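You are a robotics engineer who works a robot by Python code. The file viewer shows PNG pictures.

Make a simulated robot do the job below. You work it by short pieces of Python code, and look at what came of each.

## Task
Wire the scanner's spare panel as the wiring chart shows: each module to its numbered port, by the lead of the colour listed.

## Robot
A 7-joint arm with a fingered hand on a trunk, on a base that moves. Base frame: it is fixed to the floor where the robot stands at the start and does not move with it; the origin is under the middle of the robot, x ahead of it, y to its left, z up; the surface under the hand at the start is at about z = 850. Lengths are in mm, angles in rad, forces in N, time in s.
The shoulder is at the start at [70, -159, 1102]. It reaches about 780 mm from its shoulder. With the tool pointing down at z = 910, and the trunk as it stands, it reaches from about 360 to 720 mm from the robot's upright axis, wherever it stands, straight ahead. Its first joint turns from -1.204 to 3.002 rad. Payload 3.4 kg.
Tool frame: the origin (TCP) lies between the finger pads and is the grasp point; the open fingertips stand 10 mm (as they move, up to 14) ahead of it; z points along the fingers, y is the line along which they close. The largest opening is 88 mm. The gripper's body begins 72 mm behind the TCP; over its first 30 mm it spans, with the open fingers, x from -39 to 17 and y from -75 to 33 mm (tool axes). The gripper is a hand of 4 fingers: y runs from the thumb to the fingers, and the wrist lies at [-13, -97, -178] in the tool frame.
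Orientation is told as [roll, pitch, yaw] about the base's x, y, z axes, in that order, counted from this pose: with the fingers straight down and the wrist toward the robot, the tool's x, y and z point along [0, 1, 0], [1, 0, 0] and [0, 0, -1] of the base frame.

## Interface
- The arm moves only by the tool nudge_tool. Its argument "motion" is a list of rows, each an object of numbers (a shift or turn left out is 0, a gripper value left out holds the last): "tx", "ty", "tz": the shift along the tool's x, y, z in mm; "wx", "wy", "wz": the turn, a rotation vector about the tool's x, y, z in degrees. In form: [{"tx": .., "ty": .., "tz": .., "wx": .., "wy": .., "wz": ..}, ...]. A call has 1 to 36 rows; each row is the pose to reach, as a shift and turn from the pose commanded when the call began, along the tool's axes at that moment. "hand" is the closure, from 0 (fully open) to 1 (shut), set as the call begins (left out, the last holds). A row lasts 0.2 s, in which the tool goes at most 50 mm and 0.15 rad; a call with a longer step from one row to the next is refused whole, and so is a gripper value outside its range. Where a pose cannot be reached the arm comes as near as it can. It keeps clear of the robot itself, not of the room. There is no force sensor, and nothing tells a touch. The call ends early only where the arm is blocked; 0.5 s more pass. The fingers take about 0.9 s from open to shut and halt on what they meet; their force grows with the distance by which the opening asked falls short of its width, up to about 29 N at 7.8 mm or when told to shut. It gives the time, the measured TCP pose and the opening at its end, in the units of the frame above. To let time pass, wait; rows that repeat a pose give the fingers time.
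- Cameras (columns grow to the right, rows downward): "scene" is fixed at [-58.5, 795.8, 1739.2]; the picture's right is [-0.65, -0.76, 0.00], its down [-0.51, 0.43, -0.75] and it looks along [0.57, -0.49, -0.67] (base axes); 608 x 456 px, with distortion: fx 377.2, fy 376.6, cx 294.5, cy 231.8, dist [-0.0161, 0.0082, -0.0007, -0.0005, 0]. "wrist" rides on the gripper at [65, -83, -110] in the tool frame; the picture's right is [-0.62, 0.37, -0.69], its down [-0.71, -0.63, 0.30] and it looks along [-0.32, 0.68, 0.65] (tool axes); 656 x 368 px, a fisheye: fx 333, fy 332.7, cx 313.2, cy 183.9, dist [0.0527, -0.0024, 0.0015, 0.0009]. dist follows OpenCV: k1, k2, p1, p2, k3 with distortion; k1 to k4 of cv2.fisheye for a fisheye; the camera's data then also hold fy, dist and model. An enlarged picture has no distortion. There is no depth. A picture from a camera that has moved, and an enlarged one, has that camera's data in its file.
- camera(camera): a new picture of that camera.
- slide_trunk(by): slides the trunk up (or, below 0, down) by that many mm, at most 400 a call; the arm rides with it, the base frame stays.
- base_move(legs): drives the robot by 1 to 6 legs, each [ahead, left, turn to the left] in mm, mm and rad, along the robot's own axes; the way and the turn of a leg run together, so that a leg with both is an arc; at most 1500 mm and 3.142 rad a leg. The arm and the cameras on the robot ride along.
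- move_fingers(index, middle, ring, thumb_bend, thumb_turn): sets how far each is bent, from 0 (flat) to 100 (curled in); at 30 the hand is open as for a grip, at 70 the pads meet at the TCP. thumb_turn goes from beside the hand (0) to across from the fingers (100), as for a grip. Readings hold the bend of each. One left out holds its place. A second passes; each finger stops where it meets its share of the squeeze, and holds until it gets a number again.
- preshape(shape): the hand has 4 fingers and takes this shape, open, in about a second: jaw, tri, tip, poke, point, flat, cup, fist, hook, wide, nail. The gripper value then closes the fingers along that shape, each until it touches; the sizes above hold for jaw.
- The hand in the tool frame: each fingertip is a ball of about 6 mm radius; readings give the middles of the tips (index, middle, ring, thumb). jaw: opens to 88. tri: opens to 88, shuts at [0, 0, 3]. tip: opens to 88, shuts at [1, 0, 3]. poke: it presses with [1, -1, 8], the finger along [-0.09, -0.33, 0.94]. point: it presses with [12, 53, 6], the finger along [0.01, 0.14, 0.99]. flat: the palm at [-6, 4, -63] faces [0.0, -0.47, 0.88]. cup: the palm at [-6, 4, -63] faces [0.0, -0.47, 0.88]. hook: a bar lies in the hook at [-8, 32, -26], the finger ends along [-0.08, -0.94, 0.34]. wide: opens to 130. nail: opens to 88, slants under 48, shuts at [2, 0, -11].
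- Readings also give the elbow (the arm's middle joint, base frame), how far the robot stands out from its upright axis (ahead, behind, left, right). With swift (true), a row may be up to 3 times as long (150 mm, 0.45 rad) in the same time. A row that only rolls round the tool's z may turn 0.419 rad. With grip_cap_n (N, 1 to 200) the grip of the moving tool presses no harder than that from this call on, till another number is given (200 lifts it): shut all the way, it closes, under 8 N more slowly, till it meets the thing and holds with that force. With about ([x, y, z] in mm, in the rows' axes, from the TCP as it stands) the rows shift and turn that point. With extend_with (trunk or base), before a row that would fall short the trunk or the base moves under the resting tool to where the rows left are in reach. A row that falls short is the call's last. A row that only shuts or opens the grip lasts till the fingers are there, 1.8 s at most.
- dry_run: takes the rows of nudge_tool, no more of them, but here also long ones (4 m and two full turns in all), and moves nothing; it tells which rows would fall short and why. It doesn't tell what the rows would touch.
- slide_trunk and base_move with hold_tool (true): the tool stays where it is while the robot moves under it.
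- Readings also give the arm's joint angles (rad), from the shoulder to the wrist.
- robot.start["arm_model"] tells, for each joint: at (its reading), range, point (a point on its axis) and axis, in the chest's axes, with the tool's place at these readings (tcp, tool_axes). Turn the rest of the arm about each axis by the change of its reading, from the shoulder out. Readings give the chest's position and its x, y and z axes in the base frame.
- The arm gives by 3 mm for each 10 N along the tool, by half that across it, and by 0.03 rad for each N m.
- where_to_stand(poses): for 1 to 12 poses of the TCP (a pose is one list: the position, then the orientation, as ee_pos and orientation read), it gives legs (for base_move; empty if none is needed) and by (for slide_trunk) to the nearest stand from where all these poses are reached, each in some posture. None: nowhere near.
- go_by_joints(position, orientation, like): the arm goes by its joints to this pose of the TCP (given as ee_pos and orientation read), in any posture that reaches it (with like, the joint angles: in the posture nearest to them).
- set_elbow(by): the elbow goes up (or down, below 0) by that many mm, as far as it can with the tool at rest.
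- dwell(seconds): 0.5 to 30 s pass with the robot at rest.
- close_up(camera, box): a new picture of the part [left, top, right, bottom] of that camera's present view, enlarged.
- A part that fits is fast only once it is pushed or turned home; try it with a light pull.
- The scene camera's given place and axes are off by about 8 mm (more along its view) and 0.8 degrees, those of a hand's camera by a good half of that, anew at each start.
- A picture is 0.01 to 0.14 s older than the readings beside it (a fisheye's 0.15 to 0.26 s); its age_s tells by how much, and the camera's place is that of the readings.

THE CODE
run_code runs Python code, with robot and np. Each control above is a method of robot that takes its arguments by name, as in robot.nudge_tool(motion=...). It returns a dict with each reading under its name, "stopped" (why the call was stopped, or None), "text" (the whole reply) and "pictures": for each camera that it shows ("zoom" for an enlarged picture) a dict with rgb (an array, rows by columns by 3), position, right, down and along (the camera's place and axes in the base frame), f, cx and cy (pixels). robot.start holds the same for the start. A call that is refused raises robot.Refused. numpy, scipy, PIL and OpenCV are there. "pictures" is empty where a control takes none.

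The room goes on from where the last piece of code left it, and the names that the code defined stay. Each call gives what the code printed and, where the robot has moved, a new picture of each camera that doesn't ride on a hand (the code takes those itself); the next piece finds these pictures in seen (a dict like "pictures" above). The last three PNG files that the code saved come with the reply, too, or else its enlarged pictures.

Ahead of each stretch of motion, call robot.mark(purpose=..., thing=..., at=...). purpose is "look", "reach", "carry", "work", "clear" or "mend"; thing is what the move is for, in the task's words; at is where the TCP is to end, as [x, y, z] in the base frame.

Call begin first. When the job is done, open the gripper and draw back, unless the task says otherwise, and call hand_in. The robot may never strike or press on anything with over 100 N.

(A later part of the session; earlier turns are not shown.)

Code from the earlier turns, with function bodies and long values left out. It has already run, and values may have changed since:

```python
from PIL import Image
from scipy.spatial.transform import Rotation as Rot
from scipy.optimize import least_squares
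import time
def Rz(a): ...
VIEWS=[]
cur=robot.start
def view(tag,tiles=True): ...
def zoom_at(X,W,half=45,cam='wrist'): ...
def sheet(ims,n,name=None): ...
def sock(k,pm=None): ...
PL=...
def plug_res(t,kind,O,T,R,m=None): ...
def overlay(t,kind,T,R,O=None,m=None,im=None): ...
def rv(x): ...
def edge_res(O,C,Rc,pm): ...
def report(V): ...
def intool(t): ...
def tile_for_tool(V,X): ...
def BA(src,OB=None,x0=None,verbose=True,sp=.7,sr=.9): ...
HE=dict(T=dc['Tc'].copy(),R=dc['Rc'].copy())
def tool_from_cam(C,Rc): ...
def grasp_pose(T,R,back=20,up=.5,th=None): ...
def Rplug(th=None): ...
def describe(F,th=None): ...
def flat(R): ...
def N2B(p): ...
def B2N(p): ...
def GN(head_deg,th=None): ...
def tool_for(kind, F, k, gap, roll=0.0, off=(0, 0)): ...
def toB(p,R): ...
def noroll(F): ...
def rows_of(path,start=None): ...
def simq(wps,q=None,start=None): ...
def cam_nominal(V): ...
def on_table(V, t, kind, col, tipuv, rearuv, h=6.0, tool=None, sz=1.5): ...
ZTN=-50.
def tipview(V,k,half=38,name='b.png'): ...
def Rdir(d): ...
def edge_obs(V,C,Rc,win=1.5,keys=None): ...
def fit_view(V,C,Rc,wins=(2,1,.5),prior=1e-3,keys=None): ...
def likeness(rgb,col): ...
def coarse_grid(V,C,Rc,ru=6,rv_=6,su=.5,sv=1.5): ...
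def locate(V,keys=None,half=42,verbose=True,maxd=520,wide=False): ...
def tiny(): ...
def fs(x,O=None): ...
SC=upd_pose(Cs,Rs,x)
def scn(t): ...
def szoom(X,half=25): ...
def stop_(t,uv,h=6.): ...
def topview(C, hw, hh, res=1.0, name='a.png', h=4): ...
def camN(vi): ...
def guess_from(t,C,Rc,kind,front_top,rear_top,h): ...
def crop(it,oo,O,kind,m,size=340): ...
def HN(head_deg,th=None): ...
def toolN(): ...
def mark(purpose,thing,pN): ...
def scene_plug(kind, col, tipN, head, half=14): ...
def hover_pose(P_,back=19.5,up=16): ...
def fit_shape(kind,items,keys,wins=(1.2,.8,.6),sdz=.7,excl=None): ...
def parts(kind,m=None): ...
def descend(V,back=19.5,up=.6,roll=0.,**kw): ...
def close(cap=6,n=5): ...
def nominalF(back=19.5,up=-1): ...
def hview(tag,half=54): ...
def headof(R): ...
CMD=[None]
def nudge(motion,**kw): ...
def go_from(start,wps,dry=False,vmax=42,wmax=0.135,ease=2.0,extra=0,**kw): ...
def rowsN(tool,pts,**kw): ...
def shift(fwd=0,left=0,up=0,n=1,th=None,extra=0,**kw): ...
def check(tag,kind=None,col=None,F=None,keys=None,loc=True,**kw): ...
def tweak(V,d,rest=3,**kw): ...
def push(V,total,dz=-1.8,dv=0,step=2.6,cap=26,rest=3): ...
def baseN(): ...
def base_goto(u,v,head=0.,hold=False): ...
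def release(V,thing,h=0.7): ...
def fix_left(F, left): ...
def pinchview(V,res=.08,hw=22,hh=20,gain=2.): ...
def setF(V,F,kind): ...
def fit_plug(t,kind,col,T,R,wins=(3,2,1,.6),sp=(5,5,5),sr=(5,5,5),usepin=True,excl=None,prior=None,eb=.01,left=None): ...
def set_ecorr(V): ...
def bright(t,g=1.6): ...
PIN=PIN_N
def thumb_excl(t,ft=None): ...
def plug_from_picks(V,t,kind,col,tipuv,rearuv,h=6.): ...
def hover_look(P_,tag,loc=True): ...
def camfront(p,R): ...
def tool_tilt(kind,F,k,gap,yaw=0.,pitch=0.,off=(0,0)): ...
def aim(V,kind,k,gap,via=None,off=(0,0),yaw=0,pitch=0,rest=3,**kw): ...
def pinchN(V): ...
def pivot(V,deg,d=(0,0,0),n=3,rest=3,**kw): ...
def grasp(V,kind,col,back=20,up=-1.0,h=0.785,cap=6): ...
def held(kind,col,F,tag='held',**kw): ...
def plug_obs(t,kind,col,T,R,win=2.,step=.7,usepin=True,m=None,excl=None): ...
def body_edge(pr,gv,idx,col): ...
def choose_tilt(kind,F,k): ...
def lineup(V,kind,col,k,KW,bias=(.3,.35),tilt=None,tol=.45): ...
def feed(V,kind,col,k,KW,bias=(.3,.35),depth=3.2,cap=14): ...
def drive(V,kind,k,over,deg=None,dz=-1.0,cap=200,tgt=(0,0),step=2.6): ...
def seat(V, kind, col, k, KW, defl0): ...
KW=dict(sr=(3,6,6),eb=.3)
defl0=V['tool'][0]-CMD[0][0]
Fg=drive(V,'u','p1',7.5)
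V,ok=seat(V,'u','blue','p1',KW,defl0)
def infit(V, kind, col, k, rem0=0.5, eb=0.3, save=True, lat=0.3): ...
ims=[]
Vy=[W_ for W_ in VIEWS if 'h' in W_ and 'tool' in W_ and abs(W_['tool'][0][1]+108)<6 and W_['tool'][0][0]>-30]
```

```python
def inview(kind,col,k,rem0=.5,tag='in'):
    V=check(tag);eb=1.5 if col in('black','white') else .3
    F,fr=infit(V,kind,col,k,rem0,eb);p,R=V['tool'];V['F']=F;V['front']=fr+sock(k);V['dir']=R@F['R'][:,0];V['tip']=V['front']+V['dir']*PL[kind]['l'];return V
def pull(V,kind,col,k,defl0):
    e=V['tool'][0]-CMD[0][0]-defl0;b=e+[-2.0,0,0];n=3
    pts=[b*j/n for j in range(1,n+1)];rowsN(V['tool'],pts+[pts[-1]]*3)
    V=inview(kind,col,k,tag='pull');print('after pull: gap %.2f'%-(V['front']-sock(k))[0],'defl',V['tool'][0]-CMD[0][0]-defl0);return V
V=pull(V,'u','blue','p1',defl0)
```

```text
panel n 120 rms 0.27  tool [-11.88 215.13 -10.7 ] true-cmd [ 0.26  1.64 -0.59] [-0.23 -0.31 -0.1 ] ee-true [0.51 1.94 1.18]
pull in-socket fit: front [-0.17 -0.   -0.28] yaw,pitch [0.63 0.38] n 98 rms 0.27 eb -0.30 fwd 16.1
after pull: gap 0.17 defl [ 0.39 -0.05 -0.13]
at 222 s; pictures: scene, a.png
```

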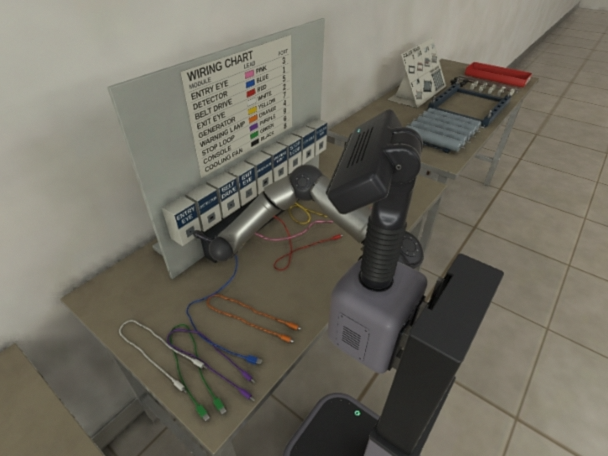

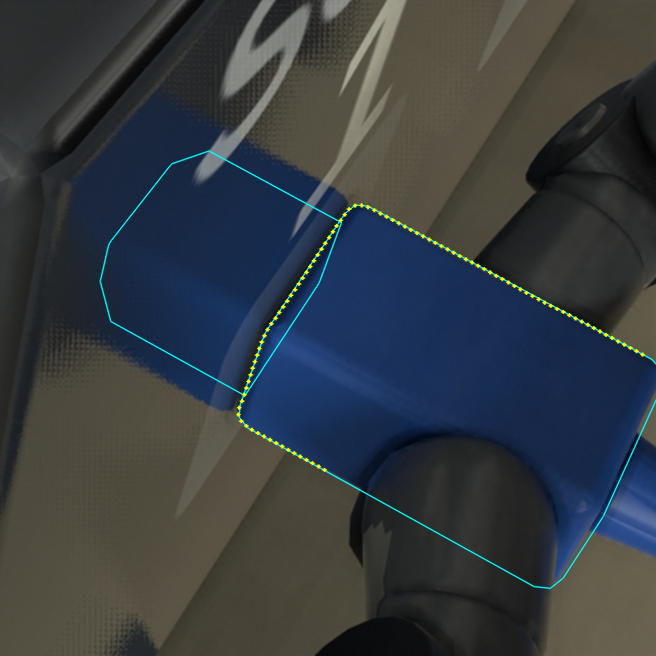

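```python
Vb1=V;release(V,'blue lead',0.66);set_ecorr(V);st=V['tool']
go_from(st,[(st[0]+[-9,0,22],st[1]),([-110,200,60],HN(-22)),([-250,150,75],HN(-90))],wmax=.145,vmax=45)
mark('reach','black lead',[-250,-375,75]);base_goto(-600,-250)
time.sleep(.3) if 'time' in globals() else None
topview([-200,-300],330,210,.6,'b.png',h=3)
W=robot.camera(camera='wrist')['pictures']['wrist'];Image.fromarray(np.asarray(W['rgb']).astype(np.uint8)).save('a.png')
```

```text
14 rows t 227.5 q [2.35 0.3  0.7  1.82 2.57 1.72 1.06]
base (array([-599.76, -259.08]), np.float64(0.019934321556619367)) tool [-250.48 -381.88   77.6 ]
at 231 s; pictures: scene, b.png, a.png
```

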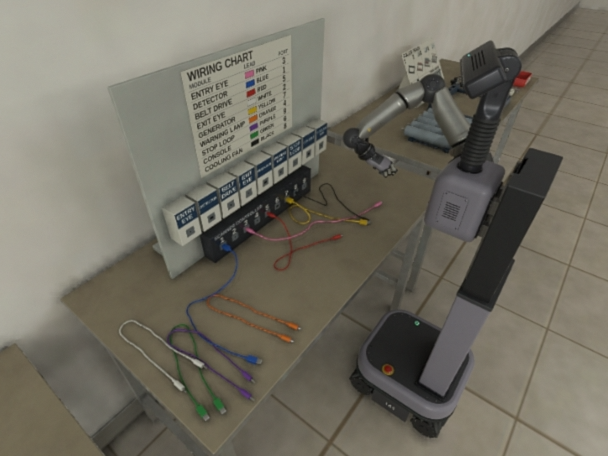

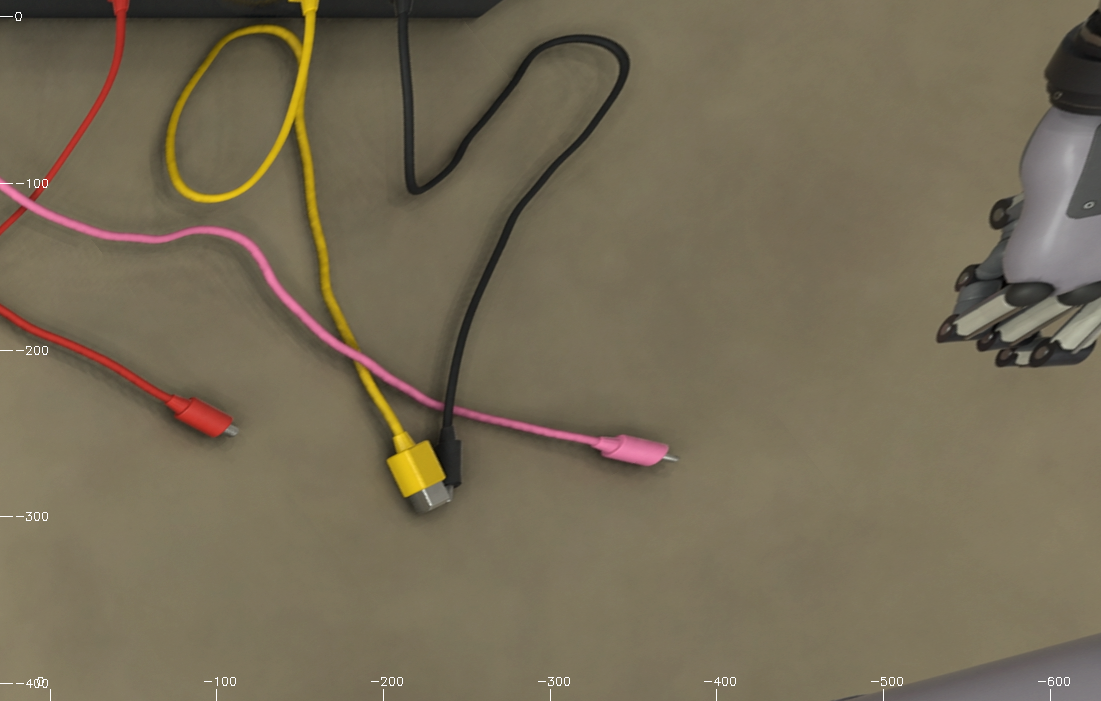

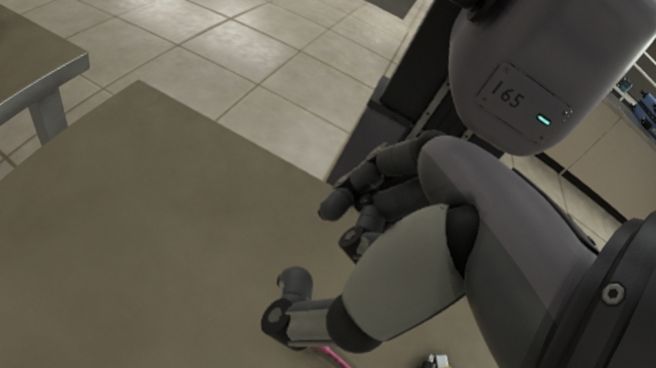

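```python
t=szoom([-265,-228,ZTN+6],13);Image.fromarray(np.clip(np.asarray(t['rgb'])*1.6,0,255).astype(np.uint8)).save('a.png')
topview([-260,-235],70,60,.15,'b.png',h=6);print(PL)
```

```text
{'b': {'L': np.float64(26.023832416321415), 'a': np.float64(5.9519396156827575), 'b': 5.9, 'n': 2.0, 'f': np.float64(0.129114741821041), 'r': np.float64(2.7227304760467055), 'l': np.float64(9.133524275408146), 'c': np.float64(1.7316923885486244), 'rt': np.float64(1.4401387238703627), 'f2': np.float64(0.8416770914751761), 'tp': np.float64(0.00896134420857244)}, 'j': {'L': np.float64(26.023832416321415), 'a': np.float64(5.9519396156827575), 'b': 5.9, 'n': 2.0, 'f': np.float64(0.129114741821041), 'r': 1.74, 'l': 13.8, 'c': 1.3, 'rt': 0.95, 'f2': np.float64(0.8416770914751761), 'tp': np.float64(0.00896134420857244)}, 'u': {'L': 26, 'a': np.float64(7.562795199752563), 'b': np.float64(6.039349415743691), 'f': np.float64(1.2015101019985444), 'pa': 6, 'pb': 4, 'l': 13.1, 'c': 2.0, 'f2': np.float64(1.5154922754260707), 'f3': np.float64(1.6041706739500077), 'tp': 0, 'cw': 1.5, 'pf': np.float64(0.3290868867015827)}}
at 231 s; pictures: a.png, b.png
```

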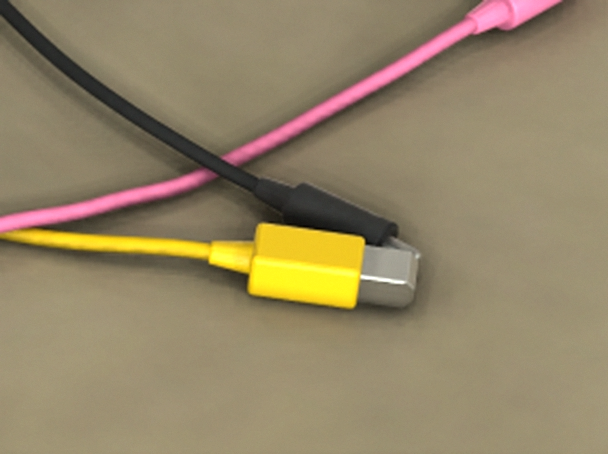

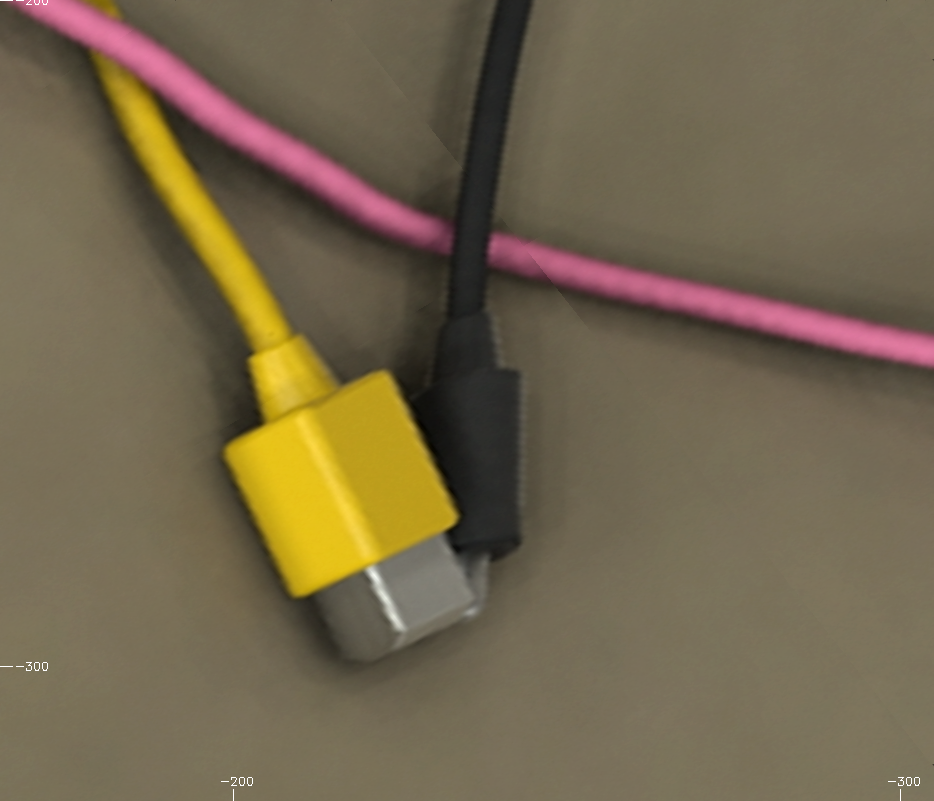

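```python
def scene_fit(t,kind,col,T,R,sg=(10,10,1.5,30,4,12),wins=(5,3,1.5,1)):
    C,Rc=SC;x=np.zeros(6);s_=np.r_[sg[:3],np.radians(sg[3:])*20]
    if kind!='u': s_[3]=.01
    def ps(x): return Rc.T@(T+x[:3]-C),Rc.T@R@rv(x[3:]/20)
    for win in wins:
        O=plug_obs(t,kind,col,*ps(x),win=win,step=.8,usepin=False)
        if len(O)<8: return None
        def f(x): q=plug_res(t,kind,O,*ps(x))/win;return np.r_[q/(1+q*q)**.35,x/s_]
        x=least_squares(f,x).x
    r=plug_res(t,kind,O,*ps(x));Rn=R@rv(x[3:]/20)
    return dict(T=T+x[:3],R=Rn,n=int((abs(r)<.7).sum()),rms=1.48*np.median(abs(r)),im=overlay(t,kind,*ps(x),O),kind=kind,col=col)
ims=[]
for roll in (0,30,60,90,120,150):
    R=Rz(np.radians(205))@rv([np.radians(roll),0,0]);F_=scene_fit(t,'u','yellow',np.array([-284,-221,ZTN+7.]),R)
    e=Rot.from_matrix(F_['R']).as_euler('ZYX',degrees=True);print(roll,F_['T'],e,F_['n'],round(F_['rms'],2));ims.append(F_['im'])
sheet(ims,3,'a.png');print(SC[0])
```

```text
0 [-284.62 -221.02  -43.42] [-153.57    0.51   -2.64] 74 0.21
30 [-284.61 -220.99  -43.42] [-152.95    1.02   28.56] 73 0.2
60 [-284.64 -220.95  -43.37] [-153.08    0.9    73.05] 74 0.21
90 [-284.64 -220.99  -43.42] [-153.69    0.41  104.26] 74 0.21
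120 [-284.65 -220.96  -43.4 ] [-153.59    0.49  104.28] 74 0.2
150 [-284.63 -220.99  -43.39] [-153.48    0.58  177.34] 74 0.21
[-738.26  763.54  840.04]
at 231 s; pictures: a.png
```

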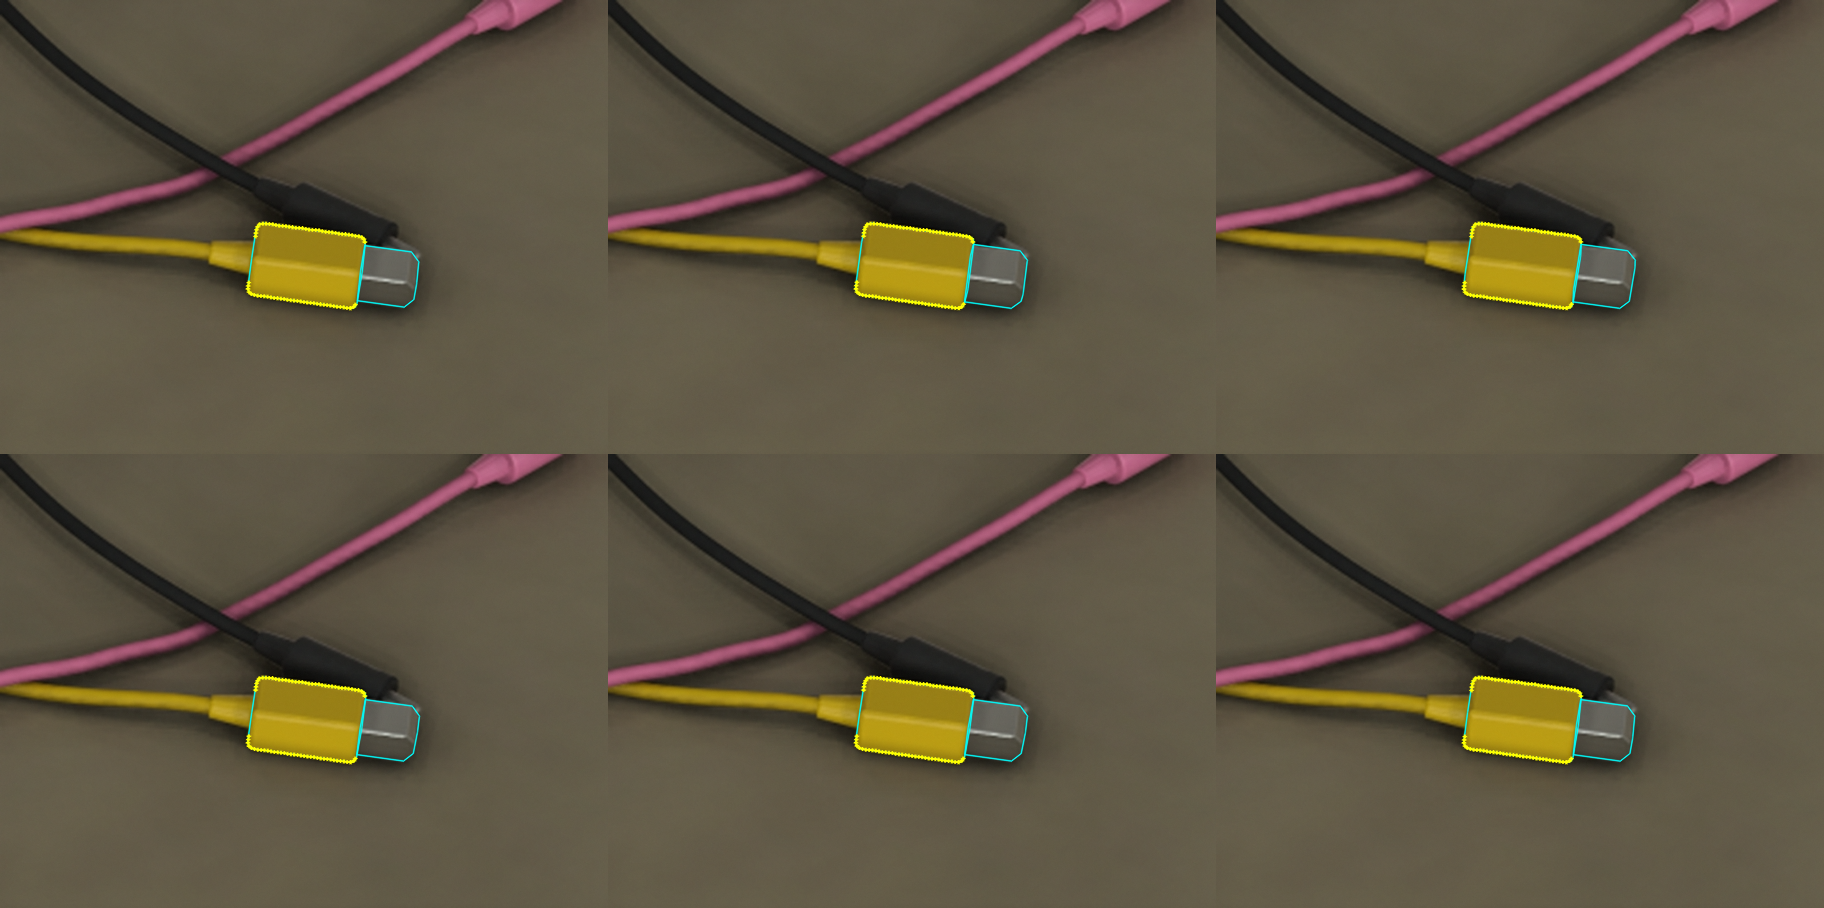

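```python
Pk=dict(T=np.array([-282.5,-234,ZTN+6]),R=Rz(np.radians(177)),kind='b',col='black')
hv=hover_pose(Pk,30,19);hv=(hv[0]+[0,-2,0],hv[1]);st=toolN()
wps=[([-238,-290,35],HN(-140)),hv]
mark('reach','black lead',hv[0]);go_from(st,wps,extra=4,wmax=.145,vmax=45,hand=.76)
V1=hover_look(Pk,'black2');V1['h2']=zoom_at(PIN+Rplug()@[14,0,-17],intool(V1['W']),75);Image.fromarray(bright(V1['h2']) if not isinstance(bright(V1['h2']),dict) else bright(V1['h2'])['rgb']).save('b.png')
print(cur['finger_gap'],cur['fingertips'])
```

```text
18 rows t 234.3 q [1.82 0.67 0.98 1.89 2.56 0.8  2.38]
front from pinch (fwd,left,up) [ 29.36  -0.37 -17.  ] axis at pinch [ -1.74 -17.64] yaw 2.7 pitch(up) 1.3 roll 0.1 n 113 rms 0.70 sd [0.11 0.34 0.56]
plug by readings [-281.45 -237.47  -42.57] expected [-282.5 -234.   -44. ]
21.4 [[1.7, 15.6, -10.8], [-7.3, -3.3, -39.2], [-20.7, -5.7, -46.8], [1.9, -17.7, -12.1]]
at 234 s; pictures: scene, a.png, b.png
```

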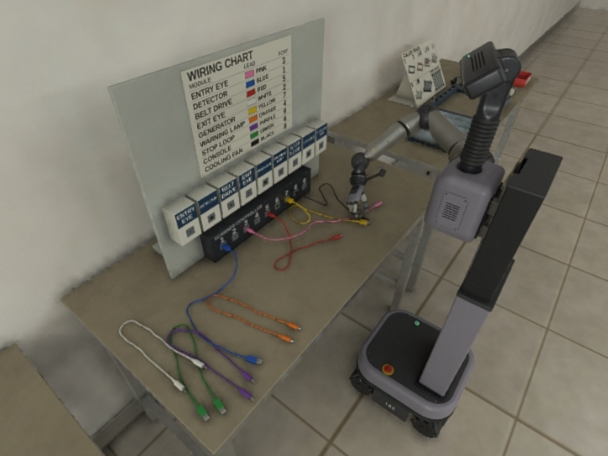

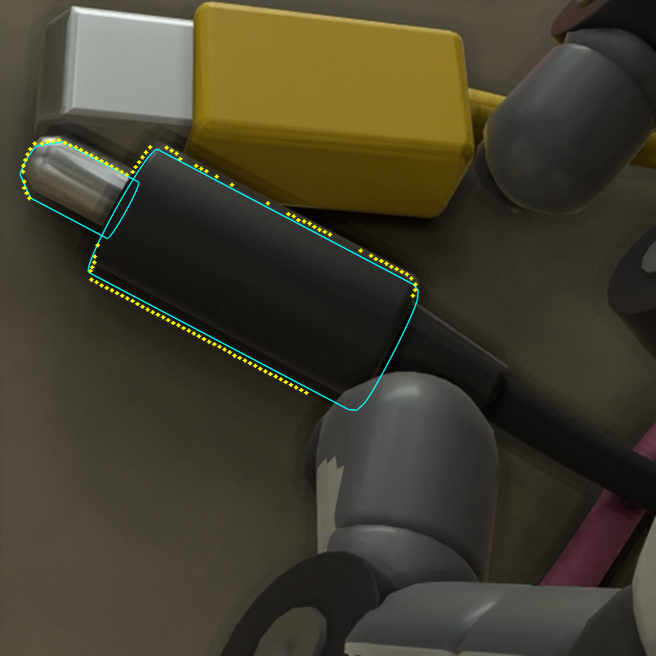

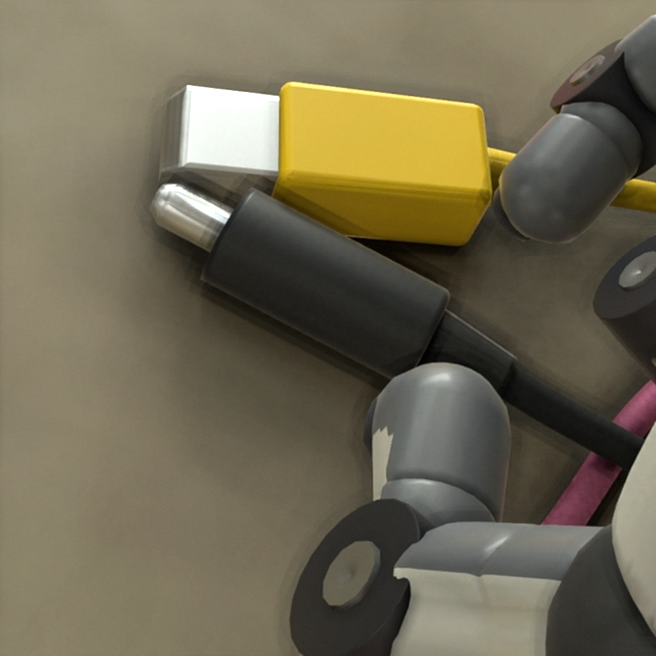

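```python
p,R=V1['toolE'];Ry=Rz(np.radians(206.4));Ty=np.array([-284.,-223,ZTN+6])
Fy=fit_plug(V1['h2'],'u','yellow',R.T@(Ty-p),R.T@Ry,wins=(6,4,2,1,.6),sp=(6,6,3),sr=(1,1,8),usepin=False,eb=.3);describe(Fy)
TyN=p+R@Fy['T'];RyN=R@Fy['R'];print('yellow',TyN,np.degrees(np.arctan2(RyN[1,0],RyN[0,0])))
Tk=p+R@V1['F']['T'];Rk=flat(R@V1['F']['R']) if True else None
C=p+R@HE['T'];Tk=C+(Tk-C)*(TyN[2]+.2-C[2])/(Tk[2]-C[2]);print('black',Tk,np.degrees(np.arctan2(Rk[1,0],Rk[0,0])))
print('yellow rear-left corner',TyN+RyN@[-26,7.5,0],'black rear',Tk-Rk[:,0]*26)
ft=np.array(cur['fingertips']);print('index',p+R@ft[0],'thumb',p+R@ft[3],'middle',p+R@ft[1])
Image.fromarray(Fy['im']).save('a.png')
```

```text
front from pinch (fwd,left,up) [ 30.84 -14.32 -17.77] axis at pinch [-31.33 -17.68] yaw 28.9 pitch(up) -0.1 roll 0.3 n 97 rms 0.19 sd [0.15 0.4  0.57]
yellow [-282.2  -223.46  -43.31] -154.10536135858993
black [-281.52 -237.14  -43.11] 179.68116492493317
yellow rear-left corner [-255.53 -218.85  -43.26] black rear [-255.52 -237.28  -43.11]
index [-251.27 -223.83  -26.21] thumb [-252.55 -257.11  -25.04] middle [-230.59 -243.87   -5.83]
at 234 s; pictures: a.png
```

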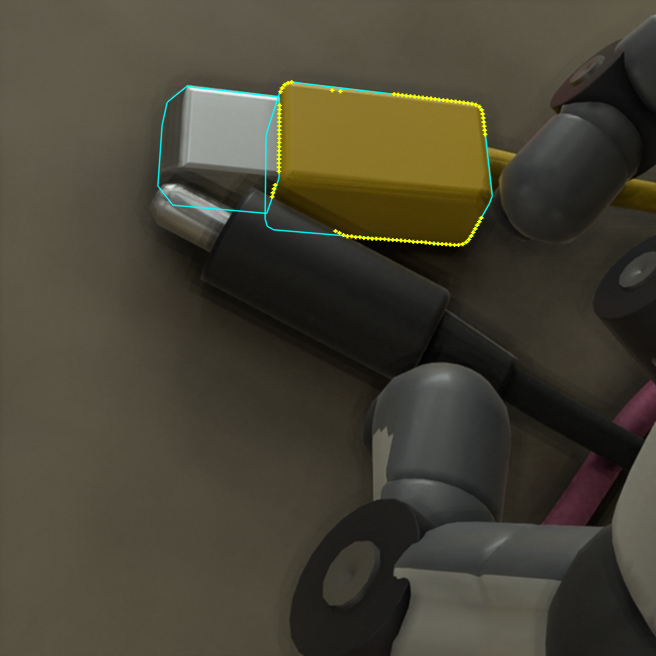

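```python
st=V1['toolE'];a=np.array([2.2,-2.2,-16.2])
mark('reach','black lead',st[0]+a+[-12,-16,0])
rowsN(st,[a*[.8,.8,.35],a*[1,1,.7],a,a+[-1.5,-5,0],a+[-4,-10.5,0],a+[-8,-14.5,0],a+[-12,-16,0]]+[a+[-12,-16,0]]*3)
V2=view('sweep',False);V2['toolE']=toolN();V2['h']=zoom_at(PIN+Rplug()@[9,0,0],intool(V2['W']),75);Image.fromarray(bright(V2['h'])).save('b.png')
F=fit_plug(V2['h'],'b','black',PIN+Rplug()@[20,-6,-.8],Rplug()@Rz(np.radians(-12)),wins=(6,4,3,2,1,.6),sp=(6,6,1),sr=(1,2,15),excl=thumb_excl(V2['h']),eb=1.5);describe(F);Image.fromarray(F['im']).save('a.png');V2['F']=F
print(toolN()[0]-CMD[0][0],cur['fingertips'])
```

```text
front from pinch (fwd,left,up) [23.03 -7.   -0.22] axis at pinch [-4.36 -0.18] yaw -6.5 pitch(up) -0.1 roll 0.0 n 84 rms 0.61 sd [0.34 0.63 0.9 ]
[ 0.57 -0.71 -0.26] [[1.7, 15.6, -10.8], [-7.3, -3.3, -39.2], [-20.7, -5.7, -46.8], [1.9, -17.7, -12.1]]
at 236 s; pictures: scene, b.png, a.png
```

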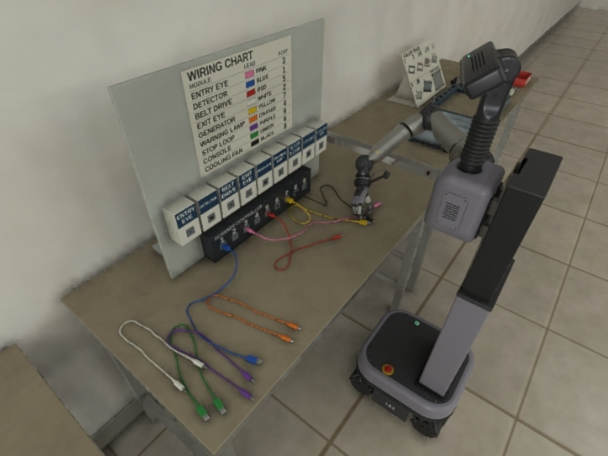

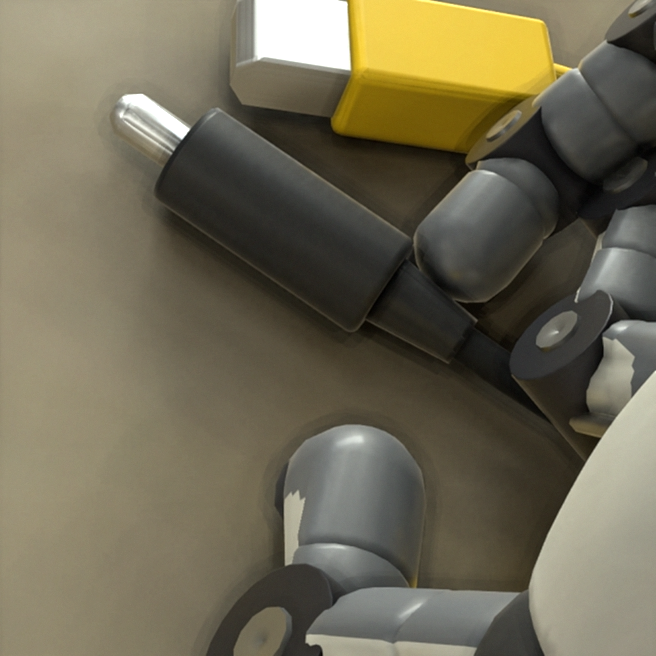

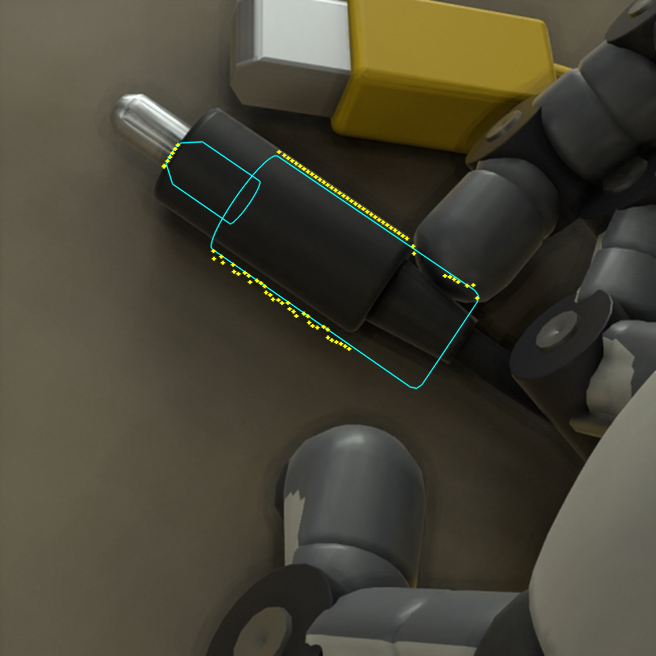

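```python
F=fit_plug(V2['h'],'b','black',PIN+Rplug()@[30.5,-8,-.8],Rplug()@Rz(np.radians(-7)),wins=(4,3,2,1,.6),sp=(6,6,1),sr=(1,2,15),excl=thumb_excl(V2['h']),eb=1.5);describe(F);Image.fromarray(F['im']).save('a.png');V2['F']=F
p,R=V2['toolE'];Tk=p+R@F['T'];Rk=flat(R@F['R']);print(Tk,np.degrees(np.arctan2(Rk[1,0],Rk[0,0])))
Fy=fit_plug(V2['h'],'u','yellow',R.T@(TyN-p),R.T@RyN,wins=(6,4,2,1,.6),sp=(6,6,1),sr=(1,1,8),usepin=False,eb=.3);TyN2=p+R@Fy['T'];print('yellow',TyN2,Fy['n'])
g=grasp_pose(Tk,Rk,20,-1);print('move',g[0]-p)
for lat in (12.5,13.5,15):
    I=Tk+Rk@[-20,-lat,0];print(lat,'index',I,'from yellow side',(RyN.T@(I-TyN2)))
```

```text
front from pinch (fwd,left,up) [30.76 -8.14 -0.08] axis at pinch [-4.23 -0.37] yaw -7.2 pitch(up) 0.5 roll 0.0 n 120 rms 1.19 sd [0.15 0.35 0.48]
[-291.99 -246.81  -41.43] 169.78454307459347
yellow [-283.47 -220.45  -44.39] 65
move [-10.52   6.62  -0.99]
12.5 index [-270.09 -238.06  -41.43] from yellow side [-4.36 21.69  2.91]
13.5 index [-269.91 -237.07  -41.43] from yellow side [-4.94 20.88  2.91]
15 index [-269.65 -235.6   -41.43] from yellow side [-5.83 19.67  2.91]
at 236 s; pictures: a.png
```

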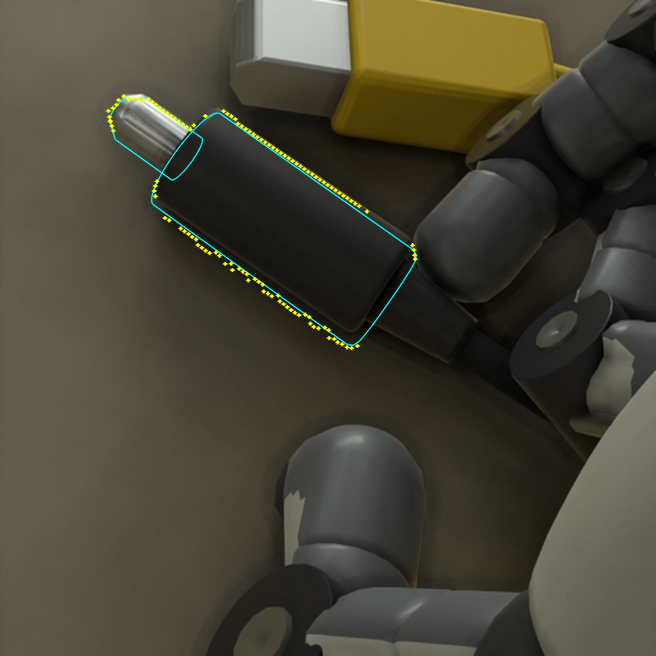

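```python
Tk2=np.array([-292.0,-246.0,-43.3]);Rk2=Rz(np.radians(171));g=grasp_pose(Tk2,Rk2,20,-.8);st=V2['toolE'];print(g[0]-st[0])
mark('reach','black lead',g[0])
go_from(st,[(st[0]+[.6,5.5,-.3],HN(175)),(g[0]+[4,-.3,.5],HN(172)),g],vmax=4,ease=.6,extra=1,hand=.8);close(6,4)
KW=dict(sr=(2,6,6),eb=1.5)
V2=check('grip','b','black',nominalF(20,-.5),loc=False,wins=(4,3,2,1,.6),**KW);print('gap',cur['finger_gap'],cur['fingertips'][0],cur['fingertips'][3],'read-cmd',toolN()[0]-CMD[0][0])
Image.fromarray(bright(V2['h'],2)).save('b.png')
```

```text
[-10.48   7.77  -2.65]
6 rows t 238.0 q [1.84 0.74 0.9  2.02 2.5  0.65 2.45]
front from pinch (fwd,left,up) [20.85  1.48  1.36] axis at pinch [ 0.8  -1.18] yaw 1.9 pitch(up) 6.9 roll -0.1 n 56 rms 0.24 sd [0.16 0.87 1.28]
gap 2.7 [3.5, 4.2, -11.6] [2.1, -9.6, -11.9] read-cmd [ 0.55 -1.45 -0.96]
at 240 s; pictures: scene, a.png, b.png
```

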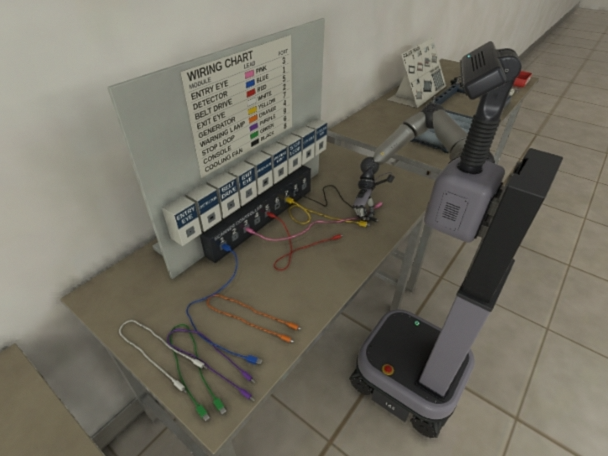

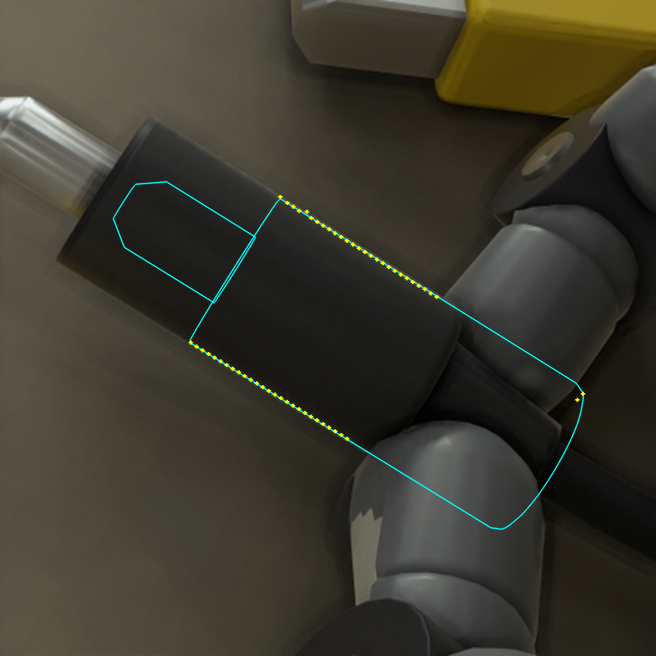

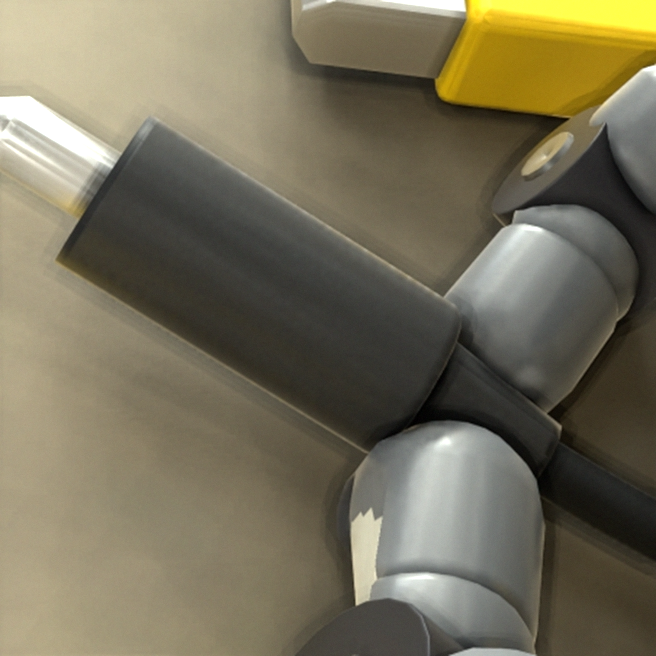

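```python
st=toolN();g=(st[0]+[2,-26,.6],HN(178))
mark('mend','black lead',g[0])
go_from(st,[(st[0]+[0,-3,5],HN(172)),(st[0]+[1.5,-21,5],HN(177)),g],vmax=9,ease=.6,extra=1)
shift(0,0,0,hand=.74,extra=3)
V2=view('black3',False);V2['toolE']=toolN();V2['h']=zoom_at(PIN+Rplug()@[15,0,0],intool(V2['W']),75);Image.fromarray(bright(V2['h'])).save('b.png')
F=fit_plug(V2['h'],'b','black',PIN+Rplug()@[32,1,0],Rplug(),wins=(6,4,3,2,1,.6),sp=(6,6,1),sr=(1,2,15),excl=thumb_excl(V2['h']),eb=1.5);describe(F);Image.fromarray(F['im']).save('a.png');V2['F']=F
print(toolN()[0]-CMD[0][0],cur['fingertips'],V2['toolE'][0])
```

```text
6 rows t 241.3 q [1.82 0.79 0.92 1.97 2.51 0.81 2.32]
front from pinch (fwd,left,up) [31.26 -4.15  1.11] axis at pinch [-2.13  0.33] yaw -3.7 pitch(up) 1.4 roll 0.0 n 110 rms 0.38 sd [0.11 0.37 0.51]
[ 0.07 -1.64 -0.53] [[1.9, 17.2, -10.3], [-7.0, -2.6, -40.4], [-20.5, -5.8, -46.5], [2.0, -18.0, -10.4]] [-274.51 -275.49  -54.7 ]
at 243 s; pictures: scene, b.png, a.png
```

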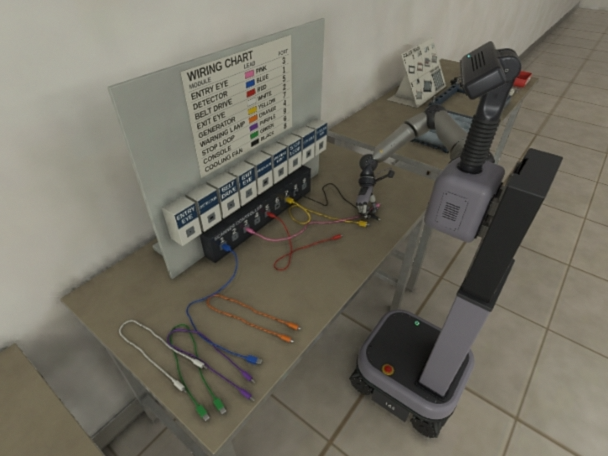

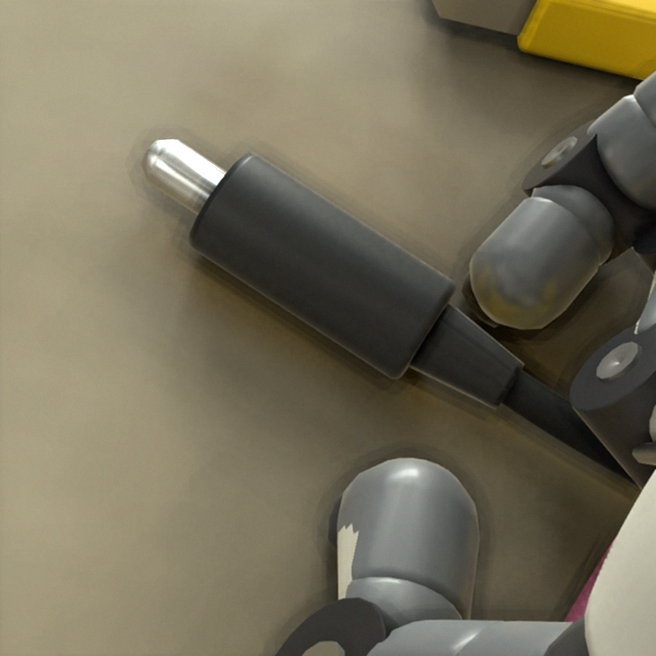

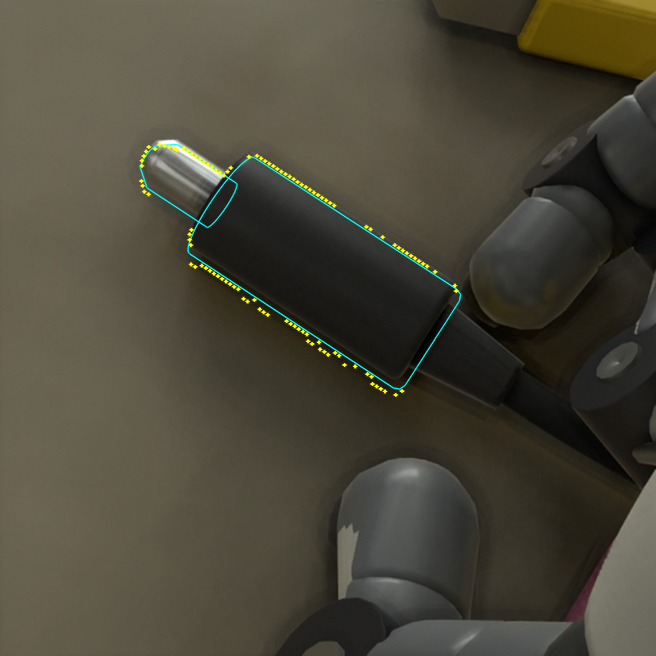

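```python
p,R=V2['toolE'];F=V2['F'];Tk=p+R@(F['T']+Rplug()@[.3,-1.0,0]);Rk=flat(R@F['R']);Tk[2]=(p+R@PIN)[2]+.5;g=grasp_pose(Tk,Rk,20,-.7);print(Rplug().T@R.T@(g[0]-p))
mark('reach','black lead',g[0])
go_from((p,R),[(p+R@Rplug()@[.5,-3.6,.3],g[1]),g],vmax=4,ease=.6,extra=1);close(6,4)
V2=check('grip','b','black',nominalF(20,-.5),loc=False,wins=(4,3,2,1,.6),**KW);print('gap',cur['finger_gap'],cur['fingertips'][0],cur['fingertips'][3],'read-cmd',toolN()[0]-CMD[0][0])
Image.fromarray(bright(V2['h'],2)).save('b.png')
```

```text
[11.6  -4.09 -0.2 ]
6 rows t 245.1 q [1.85 0.81 0.89 2.04 2.49 0.72 2.39]
front from pinch (fwd,left,up) [19.94  5.9   4.71] axis at pinch [7.56 2.34] yaw -4.8 pitch(up) 6.7 roll 0.3 n 47 rms 5.20 sd [4.95 1.28 1.92]
gap 2.3 [3.3, 3.8, -9.9] [1.9, -10.5, -12.2] read-cmd [ 0.94 -1.66  0.88]
at 247 s; pictures: scene, a.png, b.png
```

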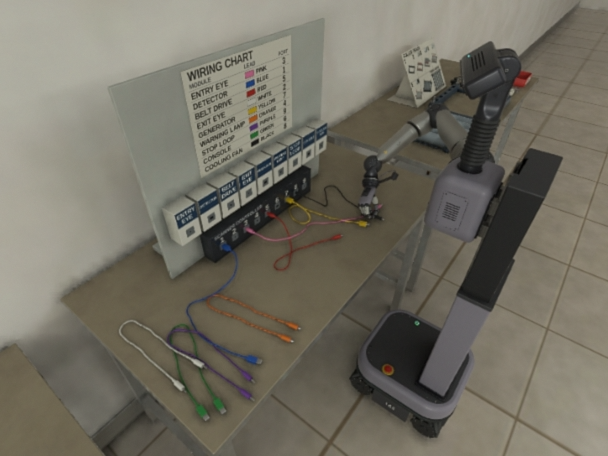

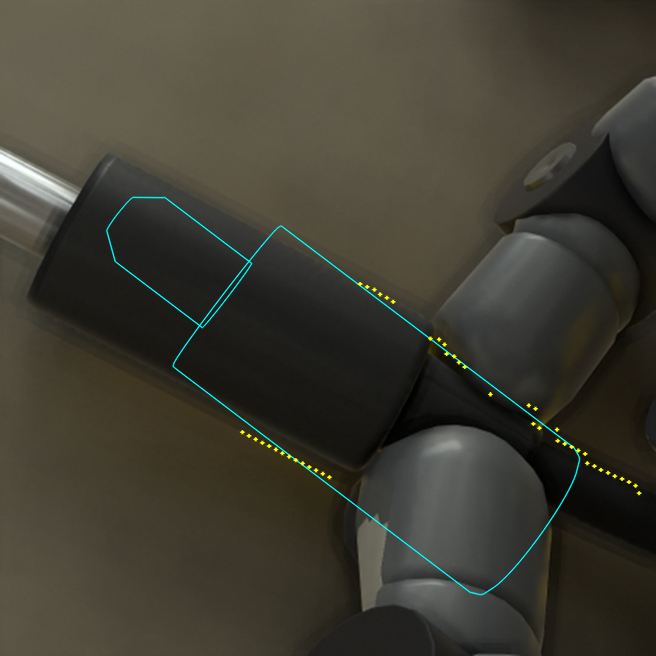

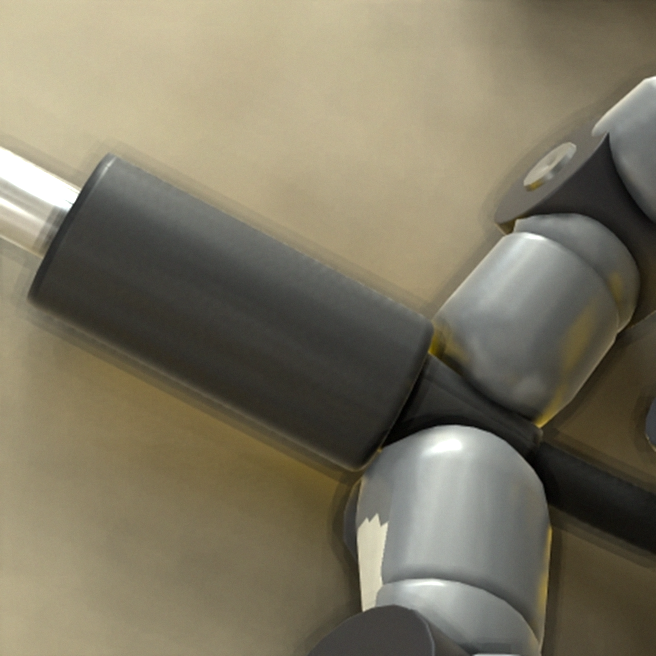

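```python
st=toolN();Rp=st[1]@Rplug();Tk=st[0]+st[1]@PIN+Rp@[33,3,0];Tk[2]=-43.5
Pk=dict(T=Tk,R=flat(Rp),kind='b',col='black');hv=hover_pose(Pk,20,15)
mark('mend','black lead',hv[0]);shift(0,0,0,hand=.76)
go_from(st,[(st[0]+[0,0,10],st[1]),hv],vmax=9,ease=.6,extra=4)
V1=hover_look(Pk,'black4');Image.fromarray(bright(zoom_at(PIN+Rplug()@[-5,0,-15],intool(V1['W']),110))).save('b.png')
```

```text
8 rows t 250.2 q [1.9  0.84 0.87 2.12 2.48 0.7  2.43]
front from pinch (fwd,left,up) [ 19.81  -6.61 -14.12] axis at pinch [ -5.76 -13.98] yaw -2.5 pitch(up) -0.4 roll 0.2 n 132 rms 0.36 sd [0.06 0.31 0.47]
plug by readings [-313.56 -264.14  -44.05] expected [-314.5  -270.95  -43.5 ]
at 250 s; pictures: scene, a.png, b.png
```

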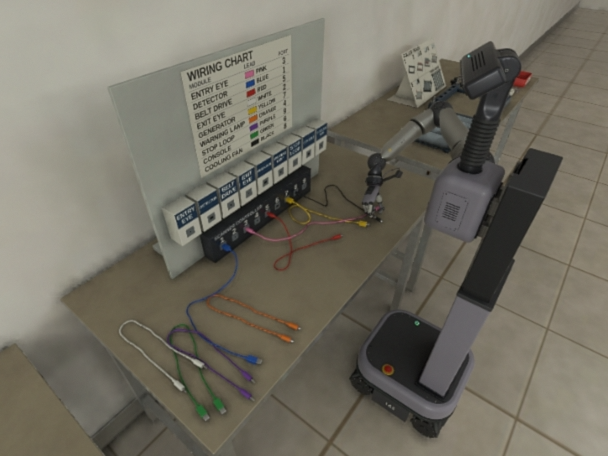

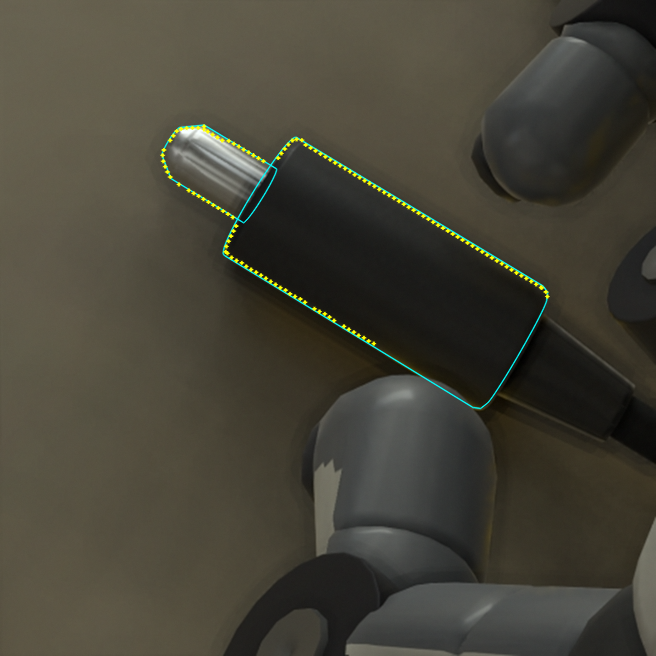

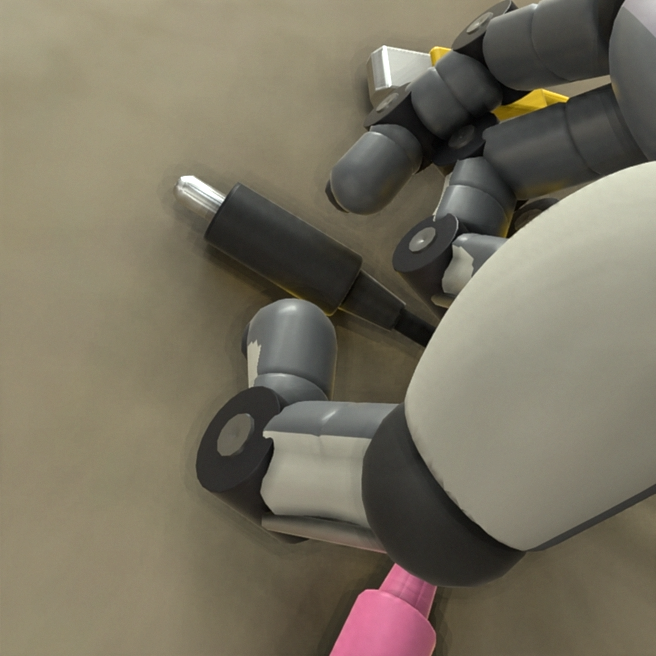

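```python
g=grasp_pose(V1['toolE'][0]+V1['toolE'][1]@V1['F']['T'],V1['toolE'][1]@V1['F']['R'],19.5,-.7);mark('reach','black lead',g[0])
V2=grasp(V1,'b','black',back=19.5,up=-.7,h=0.76,cap=6);Image.fromarray(bright(V2['h'],2)).save('b.png')
```

```text
5 rows t 251.3 q [1.88 0.82 0.85 2.11 2.46 0.64 2.46]
front from pinch (fwd,left,up) [19.51  1.7  -1.64] axis at pinch [ 0.85 -1.73] yaw 2.5 pitch(up) 0.3 roll -0.0 n 113 rms 0.54 sd [0.08 0.38 0.57]
gap 7.7 [2.8, 8.1, -10.5] [2.3, -12.9, -11.4] read-cmd [ 0.97 -0.52  0.13]
at 253 s; pictures: scene, a.png, b.png
```

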